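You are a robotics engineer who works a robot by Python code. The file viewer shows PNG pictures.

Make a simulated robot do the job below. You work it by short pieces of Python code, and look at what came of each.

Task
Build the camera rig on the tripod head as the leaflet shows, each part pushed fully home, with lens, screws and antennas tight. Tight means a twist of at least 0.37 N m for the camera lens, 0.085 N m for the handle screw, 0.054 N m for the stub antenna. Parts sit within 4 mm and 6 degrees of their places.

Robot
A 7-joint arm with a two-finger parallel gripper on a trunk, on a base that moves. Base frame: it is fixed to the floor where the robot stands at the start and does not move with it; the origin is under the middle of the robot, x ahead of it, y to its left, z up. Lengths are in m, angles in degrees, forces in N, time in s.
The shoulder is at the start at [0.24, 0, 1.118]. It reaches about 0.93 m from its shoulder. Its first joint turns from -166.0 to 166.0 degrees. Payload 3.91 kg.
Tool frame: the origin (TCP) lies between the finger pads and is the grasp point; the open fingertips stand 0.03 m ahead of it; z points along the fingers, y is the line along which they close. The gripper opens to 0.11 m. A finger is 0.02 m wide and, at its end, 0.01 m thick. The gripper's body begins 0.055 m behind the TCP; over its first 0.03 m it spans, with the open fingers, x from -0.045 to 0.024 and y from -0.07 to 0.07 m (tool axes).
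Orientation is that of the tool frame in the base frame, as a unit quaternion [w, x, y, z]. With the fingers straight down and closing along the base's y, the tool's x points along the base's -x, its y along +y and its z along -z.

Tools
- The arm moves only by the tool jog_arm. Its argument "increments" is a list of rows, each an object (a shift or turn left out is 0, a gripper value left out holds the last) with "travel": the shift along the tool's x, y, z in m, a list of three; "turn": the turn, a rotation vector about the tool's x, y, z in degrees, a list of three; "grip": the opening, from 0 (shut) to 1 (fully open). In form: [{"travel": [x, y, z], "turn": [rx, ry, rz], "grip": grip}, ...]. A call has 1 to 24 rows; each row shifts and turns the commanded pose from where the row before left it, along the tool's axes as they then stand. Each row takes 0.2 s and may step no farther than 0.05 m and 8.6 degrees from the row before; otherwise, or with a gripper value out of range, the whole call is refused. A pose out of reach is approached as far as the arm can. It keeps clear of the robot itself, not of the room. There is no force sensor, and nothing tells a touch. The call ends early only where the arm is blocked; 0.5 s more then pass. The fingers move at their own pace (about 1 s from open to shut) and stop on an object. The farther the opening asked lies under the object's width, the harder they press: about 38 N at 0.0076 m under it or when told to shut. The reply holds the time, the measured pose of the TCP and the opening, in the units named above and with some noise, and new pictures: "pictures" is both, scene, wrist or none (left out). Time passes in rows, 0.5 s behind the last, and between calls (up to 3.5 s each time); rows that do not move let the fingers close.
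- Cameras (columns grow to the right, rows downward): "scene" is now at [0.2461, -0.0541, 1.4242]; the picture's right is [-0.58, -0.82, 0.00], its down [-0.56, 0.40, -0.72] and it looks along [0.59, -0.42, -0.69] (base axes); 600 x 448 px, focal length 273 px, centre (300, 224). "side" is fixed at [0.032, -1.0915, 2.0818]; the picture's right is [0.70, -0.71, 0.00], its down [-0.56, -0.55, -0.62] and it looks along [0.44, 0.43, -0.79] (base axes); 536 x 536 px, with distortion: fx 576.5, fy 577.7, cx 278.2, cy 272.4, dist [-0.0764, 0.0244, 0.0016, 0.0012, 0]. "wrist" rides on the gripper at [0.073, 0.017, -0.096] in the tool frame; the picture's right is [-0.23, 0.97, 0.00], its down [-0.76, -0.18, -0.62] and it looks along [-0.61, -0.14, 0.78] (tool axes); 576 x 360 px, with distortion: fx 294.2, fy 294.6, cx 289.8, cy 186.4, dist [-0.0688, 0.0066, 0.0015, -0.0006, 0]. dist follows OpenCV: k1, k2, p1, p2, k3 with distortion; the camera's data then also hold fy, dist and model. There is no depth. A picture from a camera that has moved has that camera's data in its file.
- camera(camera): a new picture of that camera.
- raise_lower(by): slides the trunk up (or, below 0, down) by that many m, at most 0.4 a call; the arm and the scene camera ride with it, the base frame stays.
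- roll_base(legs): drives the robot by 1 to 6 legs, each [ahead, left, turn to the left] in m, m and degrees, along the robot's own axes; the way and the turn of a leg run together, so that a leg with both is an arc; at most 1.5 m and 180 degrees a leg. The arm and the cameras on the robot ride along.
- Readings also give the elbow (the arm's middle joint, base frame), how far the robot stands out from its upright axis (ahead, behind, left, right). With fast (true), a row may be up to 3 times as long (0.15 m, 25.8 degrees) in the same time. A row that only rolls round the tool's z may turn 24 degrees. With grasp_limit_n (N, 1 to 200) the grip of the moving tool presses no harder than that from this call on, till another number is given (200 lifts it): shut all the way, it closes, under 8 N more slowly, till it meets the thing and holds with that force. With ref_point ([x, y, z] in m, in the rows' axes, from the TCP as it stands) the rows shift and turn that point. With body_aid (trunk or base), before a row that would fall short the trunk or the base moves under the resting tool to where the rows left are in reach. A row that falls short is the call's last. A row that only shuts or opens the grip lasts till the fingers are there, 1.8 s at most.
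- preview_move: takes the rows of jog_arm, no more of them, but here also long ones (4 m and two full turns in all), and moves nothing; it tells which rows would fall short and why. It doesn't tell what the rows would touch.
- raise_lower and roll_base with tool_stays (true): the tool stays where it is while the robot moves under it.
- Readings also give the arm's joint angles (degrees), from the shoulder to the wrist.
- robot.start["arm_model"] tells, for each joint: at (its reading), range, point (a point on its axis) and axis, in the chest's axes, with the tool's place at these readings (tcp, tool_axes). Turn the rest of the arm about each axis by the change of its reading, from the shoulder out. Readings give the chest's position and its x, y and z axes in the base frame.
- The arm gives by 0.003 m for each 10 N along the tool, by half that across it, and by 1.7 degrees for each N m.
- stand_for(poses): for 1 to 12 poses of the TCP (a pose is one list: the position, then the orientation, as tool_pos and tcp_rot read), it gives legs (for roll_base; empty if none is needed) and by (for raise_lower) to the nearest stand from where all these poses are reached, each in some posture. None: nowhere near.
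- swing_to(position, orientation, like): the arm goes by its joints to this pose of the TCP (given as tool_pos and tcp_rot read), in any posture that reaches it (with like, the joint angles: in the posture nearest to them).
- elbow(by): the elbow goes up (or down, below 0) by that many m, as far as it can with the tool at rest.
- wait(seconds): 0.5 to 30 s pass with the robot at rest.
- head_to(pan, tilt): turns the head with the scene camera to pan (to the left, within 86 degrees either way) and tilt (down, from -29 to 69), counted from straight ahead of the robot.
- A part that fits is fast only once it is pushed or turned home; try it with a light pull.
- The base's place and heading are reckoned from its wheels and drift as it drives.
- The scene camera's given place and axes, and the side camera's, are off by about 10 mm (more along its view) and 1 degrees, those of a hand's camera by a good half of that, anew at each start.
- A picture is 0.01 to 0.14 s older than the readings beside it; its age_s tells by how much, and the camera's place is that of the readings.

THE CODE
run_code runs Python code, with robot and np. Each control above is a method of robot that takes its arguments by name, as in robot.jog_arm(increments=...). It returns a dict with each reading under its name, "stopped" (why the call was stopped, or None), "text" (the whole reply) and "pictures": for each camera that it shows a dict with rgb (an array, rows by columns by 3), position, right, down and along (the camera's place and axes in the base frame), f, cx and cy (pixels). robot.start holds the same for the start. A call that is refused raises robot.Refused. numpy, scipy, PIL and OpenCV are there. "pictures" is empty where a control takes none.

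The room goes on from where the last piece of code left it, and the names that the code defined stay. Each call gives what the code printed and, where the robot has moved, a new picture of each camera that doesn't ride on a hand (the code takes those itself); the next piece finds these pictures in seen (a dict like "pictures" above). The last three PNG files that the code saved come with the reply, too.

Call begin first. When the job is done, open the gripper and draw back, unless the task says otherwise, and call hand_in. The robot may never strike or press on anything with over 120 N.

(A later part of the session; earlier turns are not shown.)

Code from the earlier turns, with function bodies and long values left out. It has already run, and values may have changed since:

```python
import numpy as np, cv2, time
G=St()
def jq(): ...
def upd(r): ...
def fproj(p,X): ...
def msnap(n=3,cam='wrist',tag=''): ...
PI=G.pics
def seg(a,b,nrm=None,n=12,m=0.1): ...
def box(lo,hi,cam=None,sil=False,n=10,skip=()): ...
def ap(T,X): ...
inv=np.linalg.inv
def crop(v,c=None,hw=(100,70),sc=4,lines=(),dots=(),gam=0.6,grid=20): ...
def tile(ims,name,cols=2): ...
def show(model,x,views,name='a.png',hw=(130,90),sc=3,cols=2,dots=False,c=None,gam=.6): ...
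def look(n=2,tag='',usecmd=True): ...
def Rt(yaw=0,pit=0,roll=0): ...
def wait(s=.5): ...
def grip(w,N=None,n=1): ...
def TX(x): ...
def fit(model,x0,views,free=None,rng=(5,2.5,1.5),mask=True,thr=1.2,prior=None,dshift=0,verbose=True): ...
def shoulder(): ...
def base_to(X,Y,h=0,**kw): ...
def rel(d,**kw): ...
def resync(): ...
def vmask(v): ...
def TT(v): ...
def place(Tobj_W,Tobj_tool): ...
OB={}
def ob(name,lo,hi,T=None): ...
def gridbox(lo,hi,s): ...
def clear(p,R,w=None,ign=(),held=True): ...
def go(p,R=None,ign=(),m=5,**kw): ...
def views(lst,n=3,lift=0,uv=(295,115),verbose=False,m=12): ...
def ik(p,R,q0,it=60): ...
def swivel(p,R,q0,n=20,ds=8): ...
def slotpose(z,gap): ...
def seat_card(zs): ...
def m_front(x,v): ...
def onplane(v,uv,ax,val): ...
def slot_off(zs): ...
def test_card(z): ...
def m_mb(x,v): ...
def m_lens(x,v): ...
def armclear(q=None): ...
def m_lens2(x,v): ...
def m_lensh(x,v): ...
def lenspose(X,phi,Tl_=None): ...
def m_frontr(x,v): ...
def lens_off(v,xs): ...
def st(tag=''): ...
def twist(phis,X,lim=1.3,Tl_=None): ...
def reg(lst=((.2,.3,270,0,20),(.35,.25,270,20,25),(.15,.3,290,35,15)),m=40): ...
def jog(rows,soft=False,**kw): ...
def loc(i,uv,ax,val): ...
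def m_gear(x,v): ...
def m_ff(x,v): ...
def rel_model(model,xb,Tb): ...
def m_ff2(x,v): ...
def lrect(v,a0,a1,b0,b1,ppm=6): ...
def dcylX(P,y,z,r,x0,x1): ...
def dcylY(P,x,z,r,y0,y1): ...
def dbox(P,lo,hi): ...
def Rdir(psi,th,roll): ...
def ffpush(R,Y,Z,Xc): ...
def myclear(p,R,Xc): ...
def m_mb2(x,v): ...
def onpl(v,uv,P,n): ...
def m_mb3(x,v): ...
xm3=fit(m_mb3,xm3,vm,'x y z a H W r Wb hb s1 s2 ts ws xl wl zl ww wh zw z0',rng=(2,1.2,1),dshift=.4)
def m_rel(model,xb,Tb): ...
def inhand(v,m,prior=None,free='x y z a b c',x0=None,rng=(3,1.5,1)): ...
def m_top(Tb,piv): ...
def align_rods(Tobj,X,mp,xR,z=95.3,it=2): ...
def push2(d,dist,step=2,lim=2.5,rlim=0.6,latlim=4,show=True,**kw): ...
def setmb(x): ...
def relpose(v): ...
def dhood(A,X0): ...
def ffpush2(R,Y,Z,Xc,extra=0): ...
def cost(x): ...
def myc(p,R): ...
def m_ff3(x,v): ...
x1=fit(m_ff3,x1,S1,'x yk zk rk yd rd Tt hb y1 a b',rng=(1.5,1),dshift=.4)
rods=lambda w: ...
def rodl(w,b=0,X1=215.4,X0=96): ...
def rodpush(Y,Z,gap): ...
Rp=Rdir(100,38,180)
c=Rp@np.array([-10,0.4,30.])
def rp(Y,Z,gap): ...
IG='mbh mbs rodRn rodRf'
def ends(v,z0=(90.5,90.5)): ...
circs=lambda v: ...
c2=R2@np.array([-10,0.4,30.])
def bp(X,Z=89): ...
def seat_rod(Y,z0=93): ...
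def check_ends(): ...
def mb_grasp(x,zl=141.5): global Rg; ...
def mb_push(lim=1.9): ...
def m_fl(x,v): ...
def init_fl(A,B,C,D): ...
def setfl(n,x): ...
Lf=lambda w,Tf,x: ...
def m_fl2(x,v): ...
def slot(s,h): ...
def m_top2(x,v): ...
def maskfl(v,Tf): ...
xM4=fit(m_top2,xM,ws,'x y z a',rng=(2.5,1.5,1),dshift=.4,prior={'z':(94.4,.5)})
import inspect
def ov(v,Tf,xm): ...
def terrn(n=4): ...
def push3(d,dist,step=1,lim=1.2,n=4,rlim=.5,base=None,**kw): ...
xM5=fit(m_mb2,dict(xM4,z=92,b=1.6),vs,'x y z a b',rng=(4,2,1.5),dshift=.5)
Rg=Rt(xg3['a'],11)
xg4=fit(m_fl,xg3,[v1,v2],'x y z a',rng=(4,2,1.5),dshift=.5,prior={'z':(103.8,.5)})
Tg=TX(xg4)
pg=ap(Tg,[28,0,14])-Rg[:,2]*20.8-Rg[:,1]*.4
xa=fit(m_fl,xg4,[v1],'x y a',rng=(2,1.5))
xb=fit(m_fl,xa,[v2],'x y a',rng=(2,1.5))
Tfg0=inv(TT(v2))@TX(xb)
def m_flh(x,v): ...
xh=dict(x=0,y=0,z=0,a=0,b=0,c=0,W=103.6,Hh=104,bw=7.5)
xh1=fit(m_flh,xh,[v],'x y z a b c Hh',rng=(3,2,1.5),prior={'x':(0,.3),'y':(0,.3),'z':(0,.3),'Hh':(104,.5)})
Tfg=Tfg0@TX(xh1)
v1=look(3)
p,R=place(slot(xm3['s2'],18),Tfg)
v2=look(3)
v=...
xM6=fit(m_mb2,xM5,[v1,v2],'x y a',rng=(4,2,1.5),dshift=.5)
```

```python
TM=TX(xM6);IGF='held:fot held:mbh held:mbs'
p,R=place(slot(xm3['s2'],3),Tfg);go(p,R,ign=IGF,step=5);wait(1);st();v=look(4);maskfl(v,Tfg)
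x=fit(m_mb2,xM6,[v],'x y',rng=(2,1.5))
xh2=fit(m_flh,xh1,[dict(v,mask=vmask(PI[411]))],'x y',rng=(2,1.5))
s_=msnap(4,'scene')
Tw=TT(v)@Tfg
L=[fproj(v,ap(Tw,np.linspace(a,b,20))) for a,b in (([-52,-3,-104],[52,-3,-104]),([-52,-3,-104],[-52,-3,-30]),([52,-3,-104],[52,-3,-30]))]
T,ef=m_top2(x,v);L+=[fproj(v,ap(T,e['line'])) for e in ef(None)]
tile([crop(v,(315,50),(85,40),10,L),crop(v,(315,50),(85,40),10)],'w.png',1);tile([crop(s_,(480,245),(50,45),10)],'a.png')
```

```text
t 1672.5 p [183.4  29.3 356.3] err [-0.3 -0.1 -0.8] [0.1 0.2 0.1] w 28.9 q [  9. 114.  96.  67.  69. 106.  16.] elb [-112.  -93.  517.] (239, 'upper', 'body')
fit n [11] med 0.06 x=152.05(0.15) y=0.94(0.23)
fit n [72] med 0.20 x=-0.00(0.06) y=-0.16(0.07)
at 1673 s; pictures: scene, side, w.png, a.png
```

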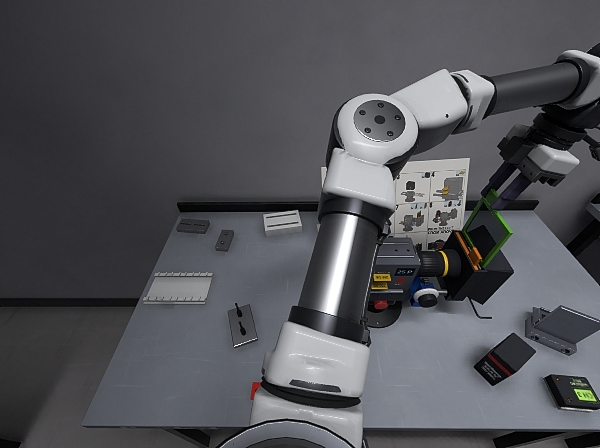

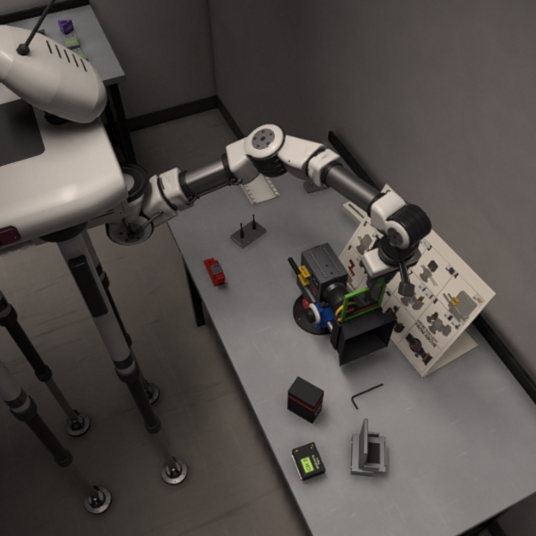

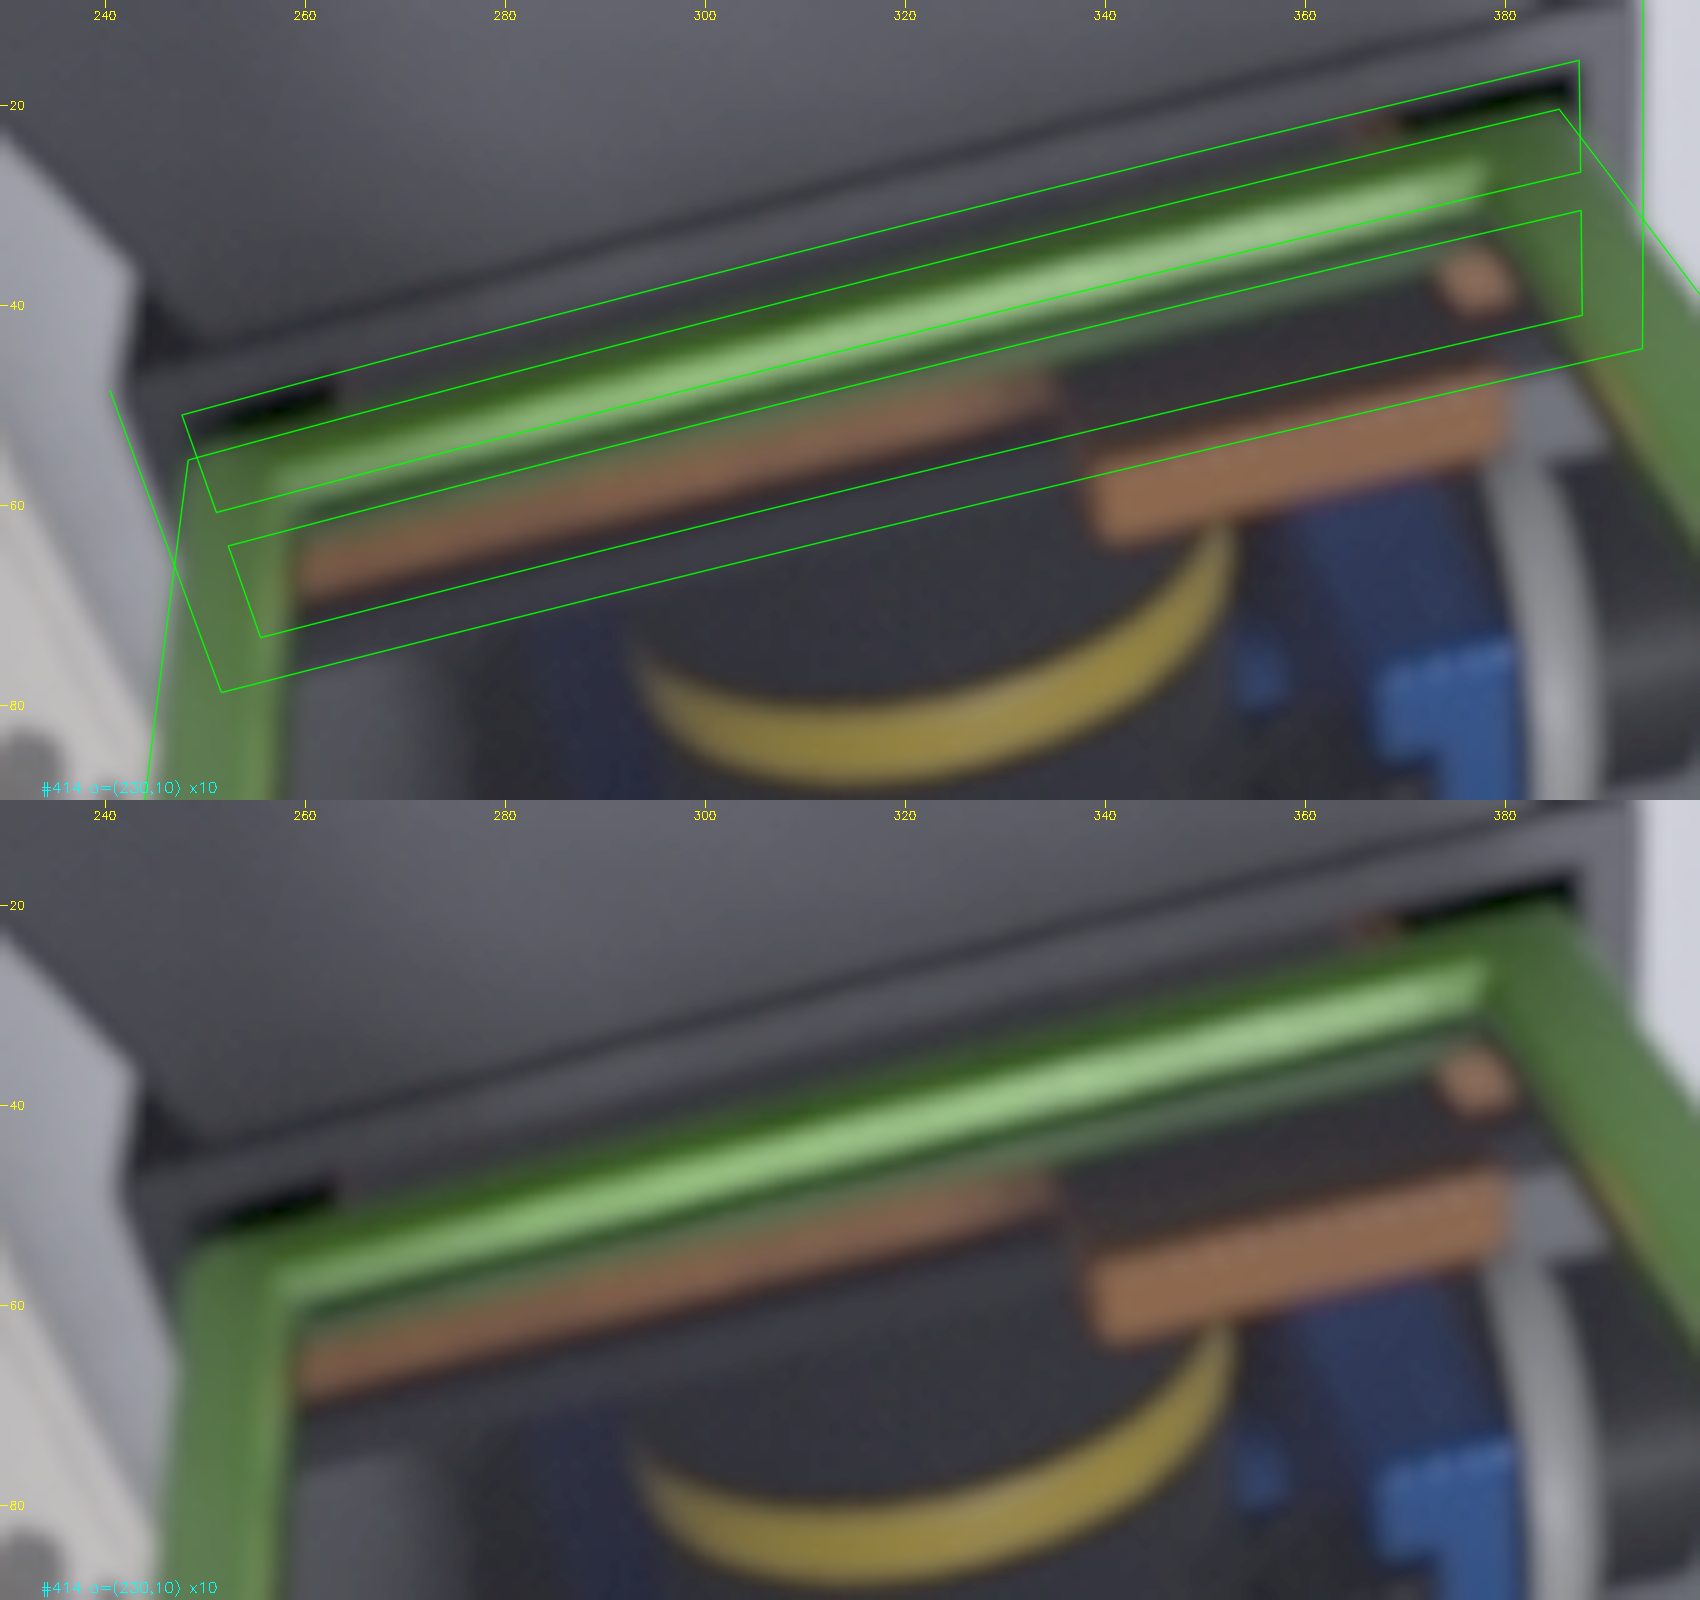

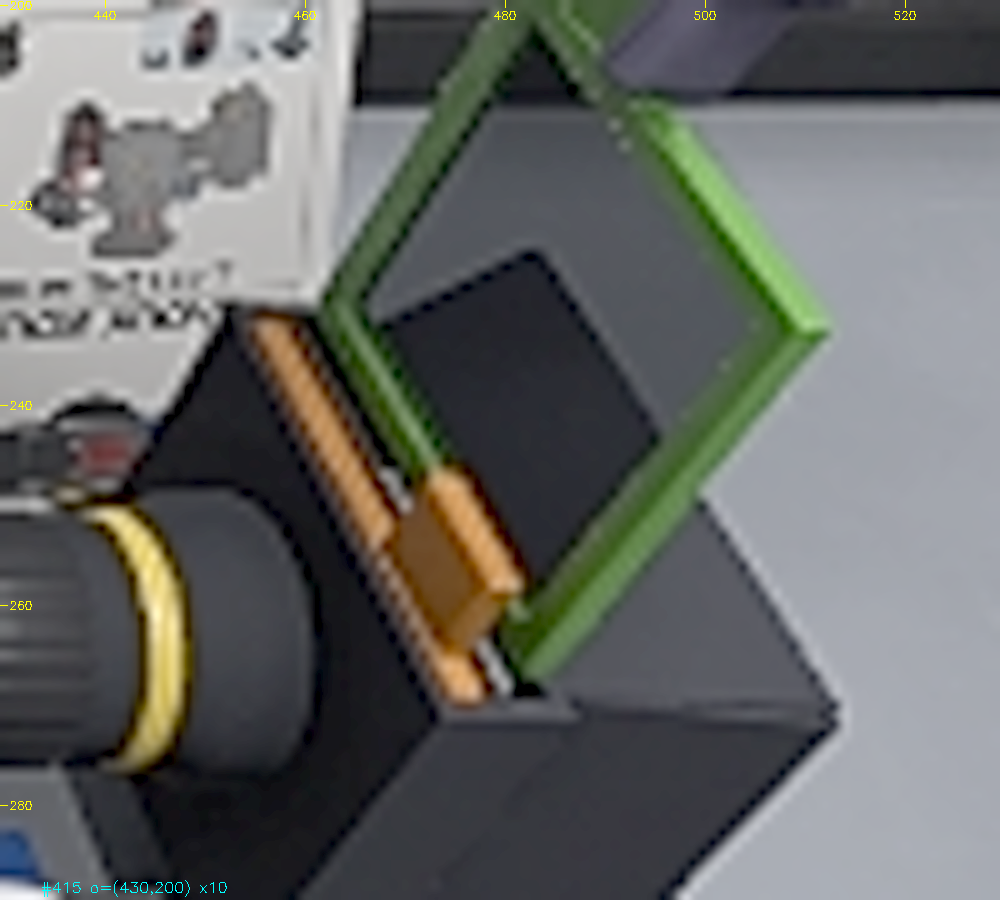

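```python
dn=-TM[:3,2];rel([.3,-.5,0],ign=IGF)
ok=push2(dn,9,step=1.5,lim=2.2,ign=IGF);print(ok)
if ok: ok=push2(dn,87,step=3,lim=2.4,ign=IGF,show=False);st();print(ok)
v=look(3);s_=msnap(4,'scene');tile([crop(v,(320,100),(120,100),4),crop(s_,(480,245),(50,45),9)],'a.png')
print(clear(G.p+dn*11,G.R,ign=IGF.split()))
```

```text
s 1.5 at [182.7  29.1 355.6] lag -0.2 lat [-1.2  0.1  0. ] drot [-0.1 -0.   0. ] w 28.9
s 3.0 at [182.1  29.2 354. ] lag -0.3 lat [-1.8  0.2  0.1] drot [-0.1  0.1 -0.1] w 28.9
s 4.5 at [182.9  29.4 352.4] lag -0.4 lat [-0.9  0.5  0. ] drot [-0.  -0.1 -0. ] w 28.9
s 6.0 at [182.9  29.  351.8] lag 0.5 lat [-0.8 -0.   0. ] drot [ 0.   0.1 -0.1] w 28.9
s 7.5 at [182.4  30.1 349.9] lag 0.1 lat [-1.3  1.1  0. ] drot [-0.1  0.1 -0.1] w 28.9
s 9.0 at [182.7  29.8 348.2] lag -0.1 lat [-0.9  0.8  0. ] drot [-0.1 -0.1 -0. ] w 28.9
True
Traceback (most recent call last):
  File "code210", line 4, in <module>
    if ok: ok=push2(dn,87,step=3,lim=2.4,ign=IGF,show=False);st();print(ok)
              ~~~~~^^^^^^^^^^^^^^^^^^^^^^^^^^^^^^^^^^^^^^^^^
  File "code134", line 4, in push2
    s=min(dist,s+step);go(p0+d*s,step=min(step,4),free=False,**kw);e,r=terr();lag=-e@d;lat=e-d*(e@d)
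                       ~~^^^^^^^^^^^^^^^^^^^^^^^^^^^^^^^^^^^^^^^^^
  File "code51", line 54, in go
    if c[0]<m: raise Stop('too near %s going to %s'%(c,p.round(1)))
               ^^^^^^^^^^^^^^^^^^^^^^^^^^^^^^^^^^^^^^^^^^^^^^^^^^^^
Stop: too near (np.float64(3.4), 'fing', 'mbh', 1.0) going to [180.8  29.  264.3]
at 1691 s; pictures: scene, side
```

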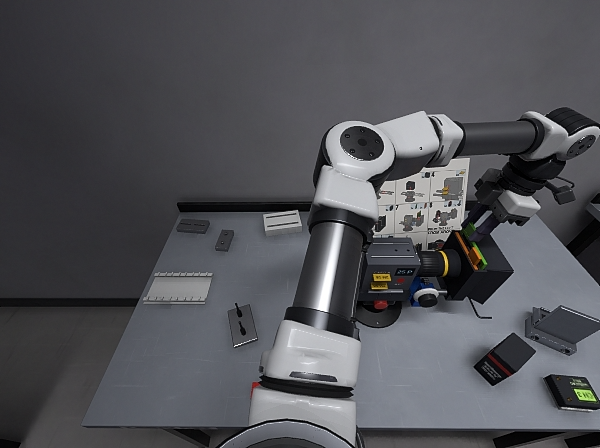

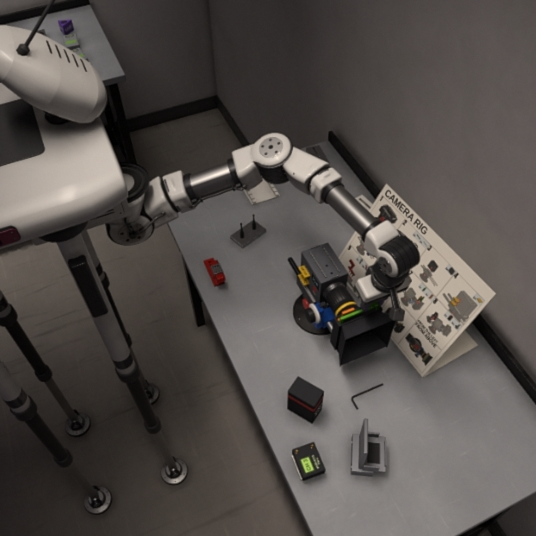

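```python
IGF2='mbs mbh held:fot'
ok=push2(dn,24,step=1.5,lim=3.5,rlim=1.2,ign=IGF2,m=-12);wait(.5)
v=look(3,usecmd=False);s_=msnap(4,'scene');tile([crop(v,(320,100),(120,100),4),crop(s_,(480,245),(50,45),9)],'a.png')
print(ap(TT(v)@Tfg,[0,0,0]),slot(xm3['s2'],-104)[:3,3])
```

```text
s 1.5 at [178.6  30.1 264.7] lag -1.2 lat [-2.2  1.1  0.1] drot [-0.   0.1  0.1] w 28.9
s 3.0 at [179.5  29.1 263.9] lag -0.4 lat [-1.3  0.1  0. ] drot [-0.1  0.2  0. ] w 28.9
s 4.5 at [179.3  30.  261.6] lag -1.3 lat [-1.4  1.   0. ] drot [ 0.   0.1 -0.1] w 28.9
s 6.0 at [178.7  30.1 260.6] lag -0.7 lat [-2.   1.1  0.1] drot [-0.   0.1 -0.1] w 28.9
s 7.5 at [178.8  29.5 258.4] lag -1.4 lat [-1.7  0.5  0.1] drot [0.  0.2 0. ] w 28.9
s 9.0 at [178.4  29.4 258.5] lag 0.1 lat [-2.2  0.4  0.1] drot [0.  0.2 0. ] w 28.9
s 10.5 at [178.6  29.1 255.6] lag -1.3 lat [-1.9  0.1  0.1] drot [-0.   0.2 -0.1] w 28.9
s 12.0 at [179.   30.8 253.7] lag -1.7 lat [-1.4  1.8  0. ] drot [-0.1  0.2 -0. ] w 28.9
s 13.5 at [178.6  29.6 252.4] lag -1.5 lat [-1.8  0.6  0.1] drot [-0.   0.2 -0.1] w 28.9
s 15.0 at [178.2  30.1 250.6] lag -1.8 lat [-2.1  1.1  0.1] drot [-0.1  0.2 -0.1] w 28.9
s 16.5 at [177.7  29.8 249.2] lag -1.8 lat [-2.6  0.8  0.1] drot [-0.   0.1 -0.1] w 28.9
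s 18.0 at [177.8  29.8 248.8] lag -0.6 lat [-2.4  0.8  0.1] drot [-0.1  0.1 -0.1] w 28.9
s 19.5 at [178.3  29.5 248.9] lag 1.0 lat [-2.   0.5  0.1] drot [-0.1  0.1 -0.1] w 28.9
s 21.0 at [178.4  29.2 248.2] lag 1.8 lat [-1.9  0.2  0.1] drot [-0.1 -0.  -0.1] w 28.9
s 22.5 at [178.6  29.9 247.9] lag 3.0 lat [-1.6  0.9  0.1] drot [-0.2 -0.  -0.1] w 28.9
s 24.0 at [178.6  29.8 247.8] lag 4.4 lat [-1.6  0.8  0.1] drot [-0.1 -0.1 -0.1] w 28.9
[174.1827   1.3882 213.794 ] [174.8821   1.2226 216.1823]
at 1699 s; pictures: scene, side, a.png
```

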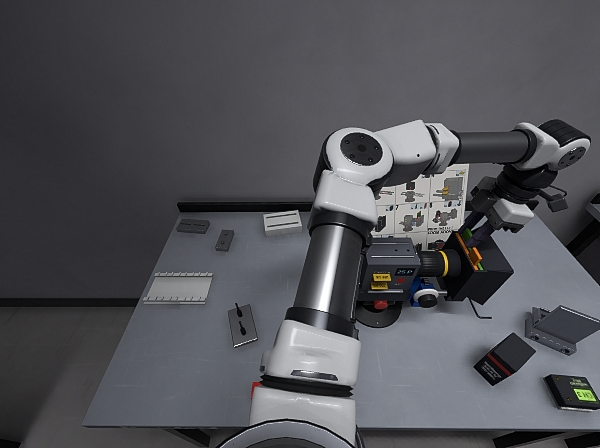

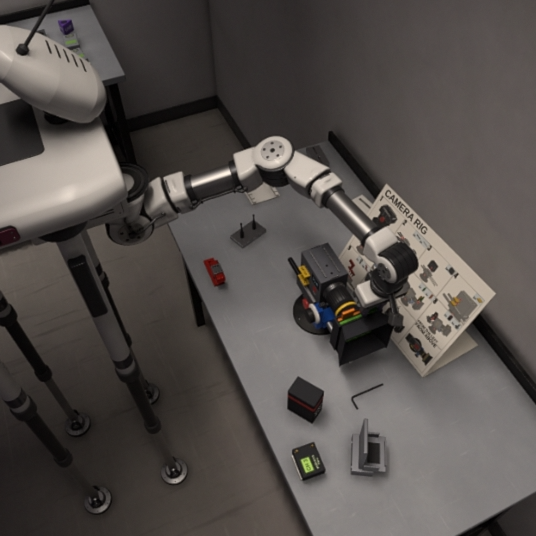

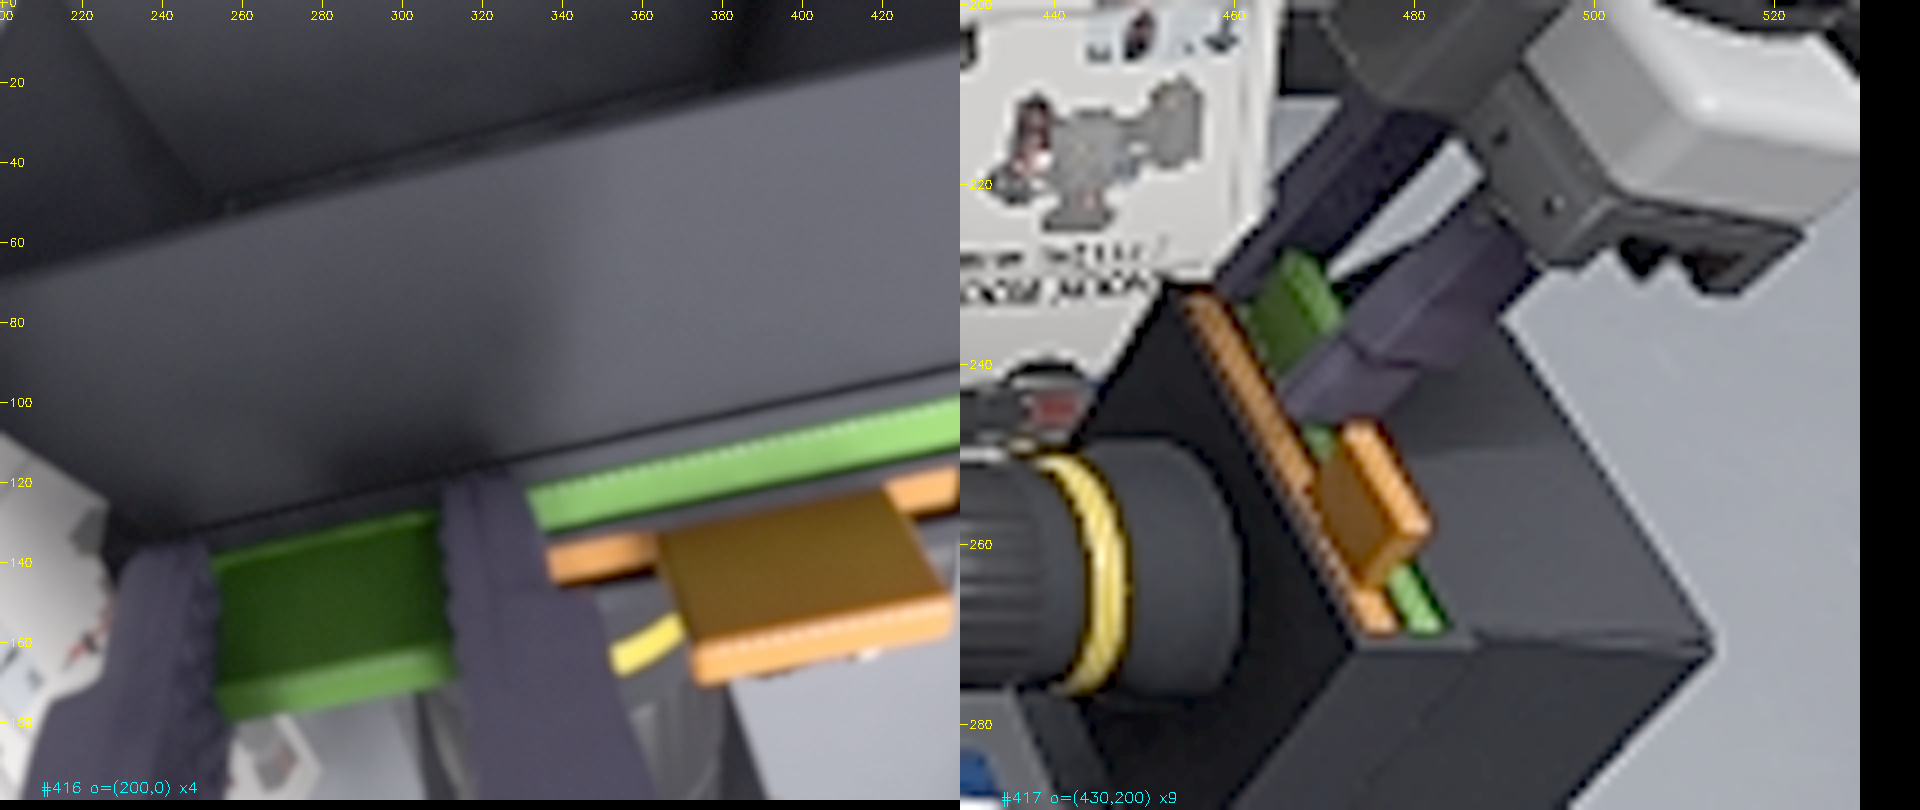

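```python
go(G.p-dn*4.5,ign=IGF2,step=2,m=-12,free=False);grip(38);wait();G.held=None
go(G.p-dn*45,ign=IGF2,step=8,m=-12)
ob('fgt',[13,-3,0],[43,3,23.6],slot(xm3['s2'],-104))
go([160,-30,340],Rt(80,10));go([60,-120,340],Rt(30,10));wait();st()
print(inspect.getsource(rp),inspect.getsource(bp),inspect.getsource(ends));print(c,c2,IG)
```

```text
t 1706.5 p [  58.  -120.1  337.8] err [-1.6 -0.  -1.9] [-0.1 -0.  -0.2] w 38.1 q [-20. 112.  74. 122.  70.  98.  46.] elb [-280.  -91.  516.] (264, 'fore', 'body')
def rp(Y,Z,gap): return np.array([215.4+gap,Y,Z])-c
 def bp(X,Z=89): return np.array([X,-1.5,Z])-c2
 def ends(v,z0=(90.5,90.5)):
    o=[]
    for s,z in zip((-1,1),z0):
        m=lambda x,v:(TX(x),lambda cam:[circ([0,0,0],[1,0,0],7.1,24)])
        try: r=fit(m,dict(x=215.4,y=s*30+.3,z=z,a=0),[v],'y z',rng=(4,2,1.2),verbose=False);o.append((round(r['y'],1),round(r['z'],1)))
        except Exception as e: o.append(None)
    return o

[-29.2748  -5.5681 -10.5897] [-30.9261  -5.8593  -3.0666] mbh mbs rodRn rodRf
at 1706 s; pictures: scene, side
```

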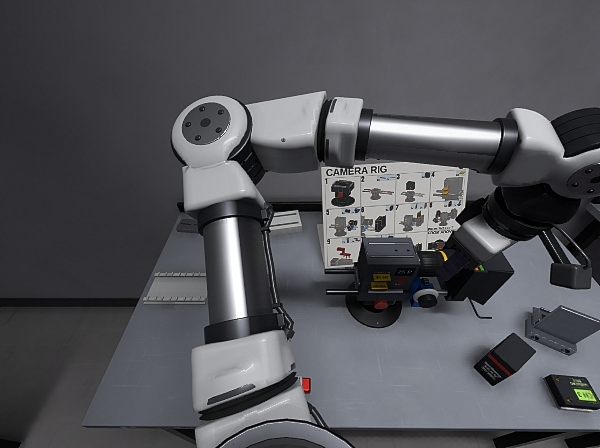

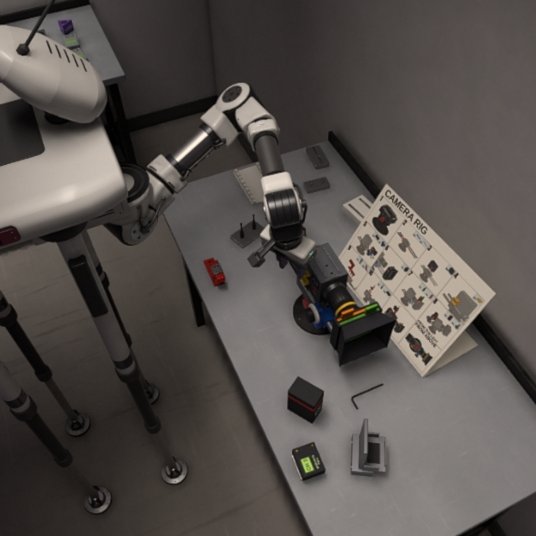

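```python
go([-100,-120,360],Rt(15,10))
r=upd(robot.raise_lower(by=0.05));wait(1);resync();print(shoulder())
base_to(60,-750)
st()
reg(((.2,.3,270,0,20),(.45,.2,280,20,15),(.75,.25,270,0,20)))
st()
```

```text
[-197.2652 -412.1289  413.3   ]
base [  60.7 -755.4   -0.4] shoulder [  60. -518.  413.]
 t 1713.8 p [ 159.  -225.8  400.7] err [0.  0.3 0.1] [-0.   0.1 -0. ] w 38.1 q [-52. 106.  59. 136.  66. 101.  76.] elb [-187. -282.  533.] (352, 'fore', 'body')
drift [-4.14  1.99] 0.294 [431, 310, 300]
[[-0.04 -0.16 -0.23  0.02  0.04 -0.02]
 [-0.09  0.29  0.55 -0.    0.03 -0.02]
 [ 0.12 -0.1   0.29  0.01  0.01  0.04]]
base [  60.5 -753.1   -0.1]
 t 1722.2 p [166.6 165.8 319.2] err [ 0.1 -0.3 -0.2] [0.1 0.1 0.2] w 38.1 q [-26.  97.  84.  70.  99.  84. 134.] elb [ -62. -178.  461.] (205, 'fore', 'body')
at 1722 s; pictures: scene, side
```

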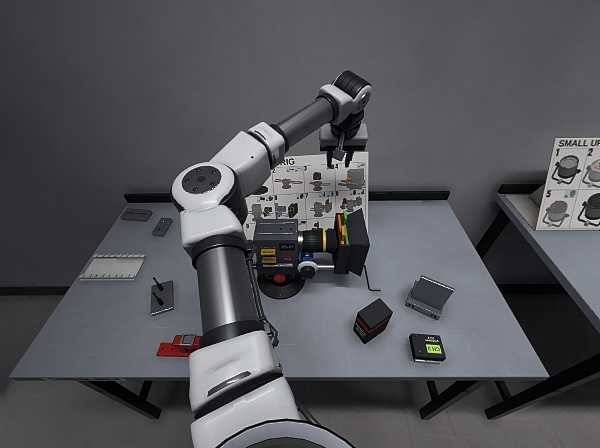

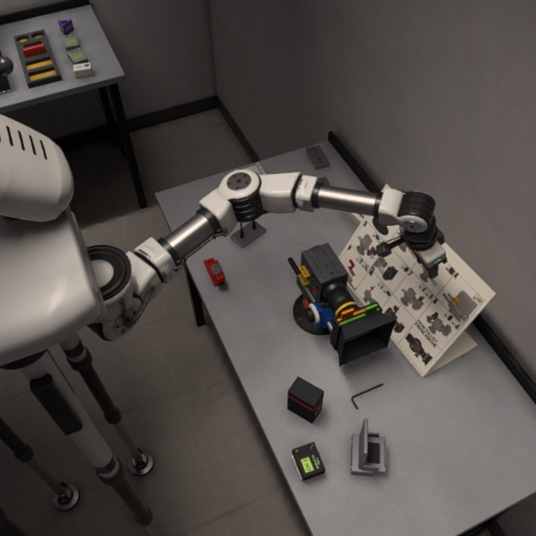

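```python
grip(0,N=30)
go([260,60,340],Rt(50,20));go([320,0,260],Rt(98,20));st()
go(rp(5,135,45),Rp,ign=IG);st()
print(check_ends())
```

```text
t 1728.2 p [320.   -0.5 259.4] err [ 0.1 -0.4 -0.4] [ 0.1 -0.  -0. ] w 0.2 q [ -3. 104. 103.  73.  78. 102.  15.] elb [  73. -164.  491.] (183, 'fore', 'fot')
 t 1729.9 p [291.7  10.6 145. ] err [ 1.7  0.1 -0.6] [-0.3  0.1  0.2] w 0.2 q [ 17.  90. 125.  44.  84. 115.  26.] elb [ 192. -180.  397.] (81, 'fore', 'mbh')
near (-29.5, 90.4) far (31.0, 90.4)
((-29.5, 90.4), (31.0, 90.4))
at 1733 s; pictures: scene, side, a.png
```

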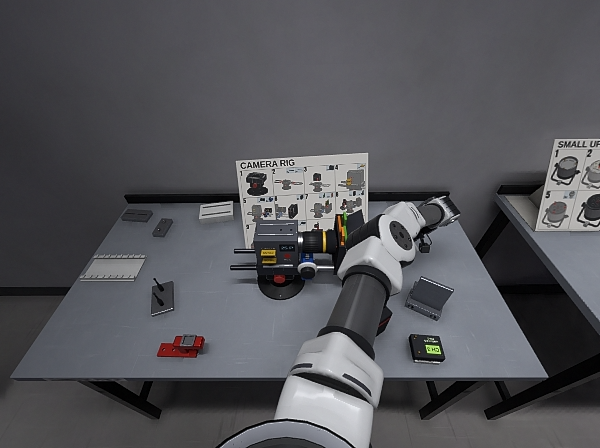

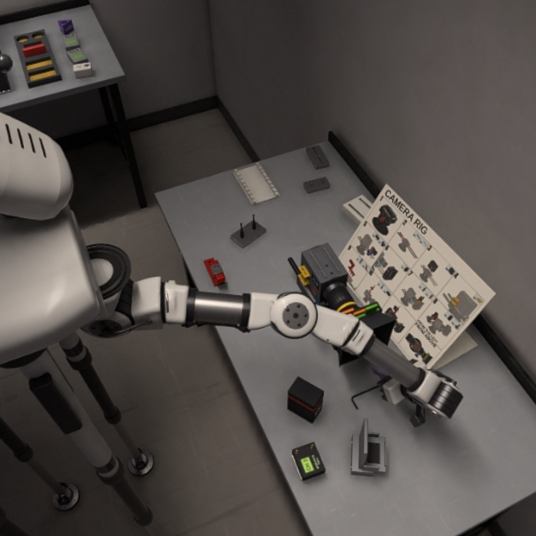

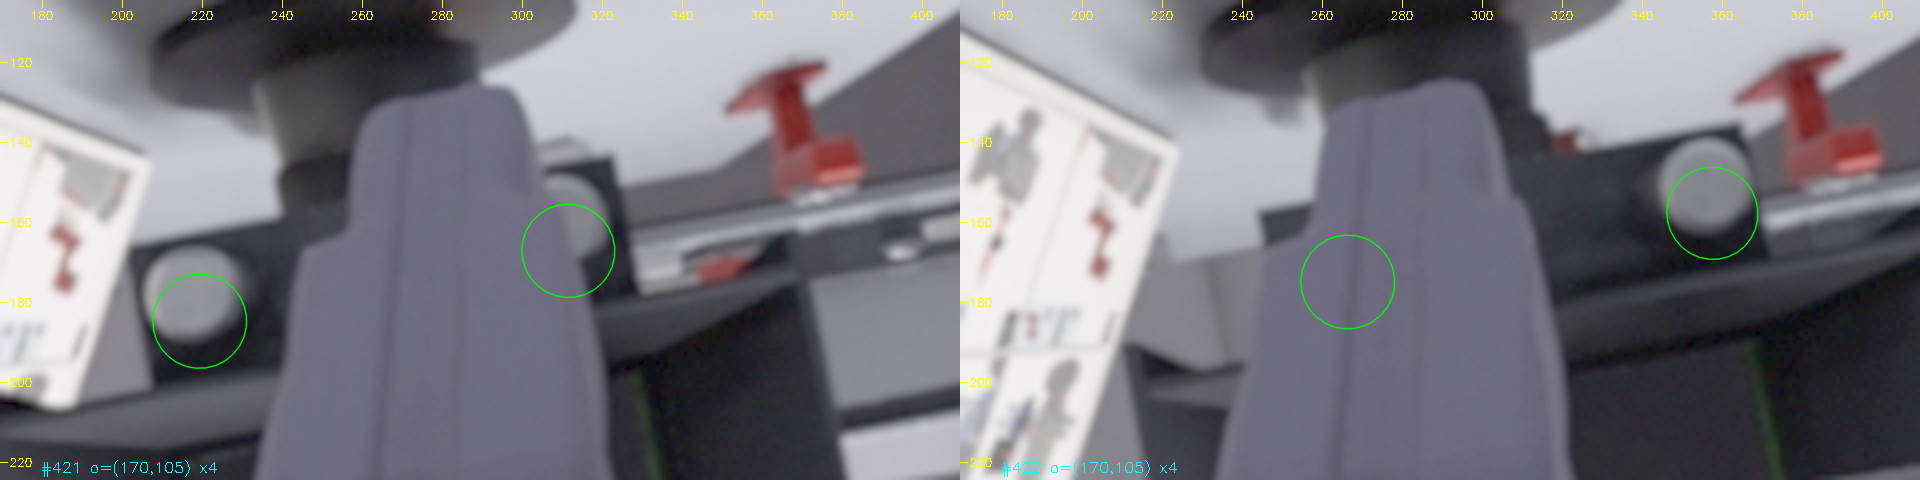

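```python
seat_rod(-29.6);print(check_ends())
seat_rod(30.8);print(check_ends())
```

```text
s 2.0 at [249.7 -24.2 104.4] lag -0.0 lat [ 0.  -0.2  0.8] drot [-0.  -0.  -0.1] w 0.2
s 4.0 at [249.1 -22.2 104.1] lag 1.4 lat [0.  1.8 0.5] drot [-0.  -0.  -0.1] w 0.2
s 6.0 at [247.1 -22.  104. ] lag 1.4 lat [0.  2.  0.4] drot [ 0.1 -0.  -0.1] w 0.2
s 8.0 at [246.2 -22.5 104.7] lag 2.5 lat [0.  1.6 1.1] drot [-0.  -0.1 -0.2] w 0.2
s 10.0 at [245.  -22.3 104. ] lag 3.4 lat [0.  1.7 0.4] drot [ 0.  -0.3 -0.2] w 0.2
s 12.0 at [244.7 -23.  105. ] lag 5.0 lat [0.  1.1 1.4] drot [-0.1 -0.5 -0.1] w 0.2
s 1.2 at [245.6 -23.  105.7] lag 2.4 lat [5.4 1.  3.1] drot [-0.  -0.1 -0.1] w 0.2
near (-29.1, 90.0) far (30.6, 90.3)
((-29.1, 90.0), (30.6, 90.3))
s 2.0 at [250.2  38.1 104.5] lag 0.5 lat [0.  1.7 0.9] drot [0. 0. 0.] w 0.2
s 4.0 at [247.3  37.1 103.3] lag -0.4 lat [ 0.   0.7 -0.3] drot [ 0.  -0.1  0. ] w 0.2
s 6.0 at [247.1  37.5 103.7] lag 1.4 lat [0.  1.1 0.1] drot [-0.1 -0.1 -0. ] w 0.2
s 8.0 at [245.4  37.6 103.4] lag 1.7 lat [ 0.   1.2 -0.2] drot [ 0.  -0.1 -0. ] w 0.2
s 10.0 at [245.5  37.9 102.9] lag 3.8 lat [ 0.   1.5 -0.7] drot [-0.1 -0.3 -0.2] w 0.2
s 1.2 at [245.2  37.  103.9] lag 2.7 lat [2.7 0.6 1.6] drot [ 0.  -0.1 -0. ] w 0.2
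s 2.4 at [245.2  36.9 104. ] lag 3.8 lat [2.8 0.5 1.6] drot [ 0.  -0.2 -0.1] w 0.2
s 3.6 at [245.2  36.5 104.4] lag 4.7 lat [3.  0.1 1.8] drot [ 0.1 -0.4 -0.1] w 0.2
s 4.5 at [245.5  35.8 104.8] lag 5.4 lat [ 3.4 -0.6  2. ] drot [-0.  -0.6 -0.1] w 0.2
near (-28.9, 95.4) far (29.7, 95.3)
((-28.9, 95.4), (29.7, 95.3))
at 1755 s; pictures: scene, side, a.png
```

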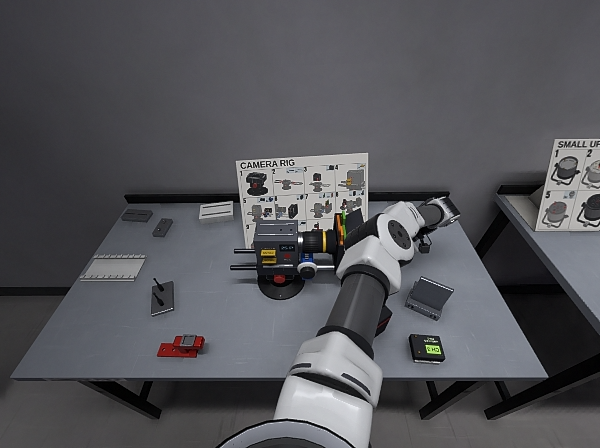

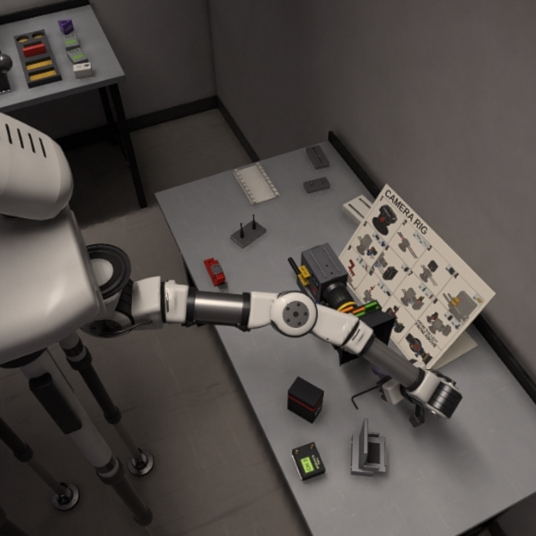

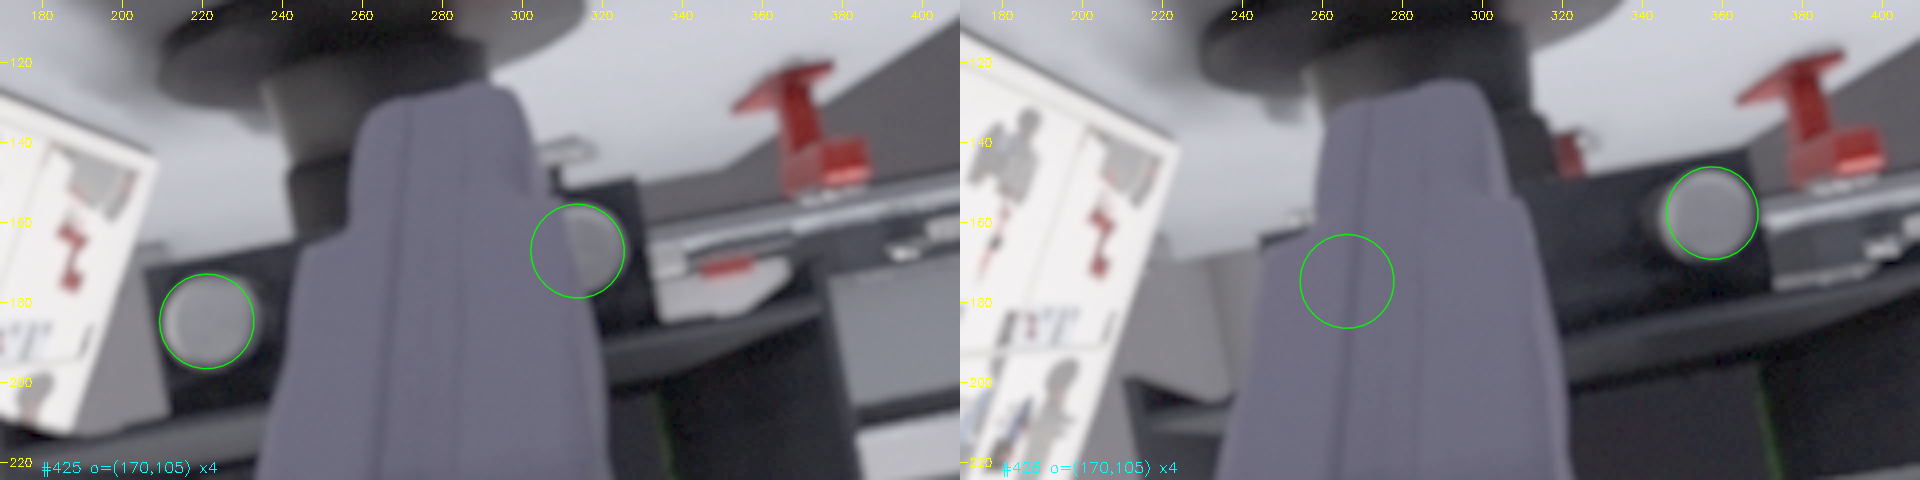

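```python
go(rp(0,120,50),ign=IG);go([320,0,260],Rt(95,20))
setmb(xM4)
vs=views([(100,25,200,[175,0,205]),(60,20,200,[165,0,205]),(15,25,200,[165,-10,190]),(-5,45,200,[160,-30,160])],verbose=True)
xM7=fit(m_mb2,xM4,vs,'x y z a b',rng=(4,2,1.5),dshift=.5)
show(m_mb2,xM7,vs,hw=(150,110),sc=3)
vf=views([(0,20,190,[65,-45,100])])[0]
x1b=fit(m_ff3,x1,[vf],'x',rng=(3,2,1.5));print(x1['x']);show(m_ff3,x1b,[vf,PI[356]],'w.png',hw=(150,110),sc=3)
```

```text
d=208 t 1759.0 p [222.2  13.  281.5] err [0.5 0.3 0.6] [ 0.4  0.1 -0.1] w 0.2 q [-13. 110. 107.  79.  75. 102.  19.] elb [  15. -176.  528.] (187, 'fore', 'mbh')
d=200 t 1761.2 p [198.2 -12.1 276.7] err [-0.2  1.4 -2.2] [ 0.1  0.3 -0.1] w 0.2 q [-27. 110.  99. 101.  86.  92.  48.] elb [ -63. -197.  533.] (181, 'fore', 'mbh')
d=224 t 1763.7 p [183.8 -67.9 275.3] err [ 0.3 -0.5 -0.9] [-0.   0.1 -0.2] w 0.2 q [-41. 109.  92. 125. 101.  82.  79.] elb [-140. -235.  528.] (184, 'fore', 'mbh')
d=216 t 1767.4 p [ 156.7 -109.1  216.3] err [-0.  -0.4 -1.2] [-0.1  0.   0.1] w 0.2 q [-52. 101. 105. 146. 143.  76.  79.] elb [-200. -270.  472.] (169, 'fore', 'mbh')
fit n [44, 71, 33, 7] med 0.18 x=153.57(0.37) y=0.40(0.45) z=94.32(0.51) a=-0.13(0.12) b=0.26(0.08)
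 shifts [[-0.0, 0.6, -0.8], [1.1, -0.0, 0.6], [-0.4, -0.6, 0.0], [-0.0, 0.0, 0.0]]
fit n [40] med 0.41 x=79.60(0.11)
78.03550712399627
at 1769 s; pictures: scene, side, a.png, w.png
```

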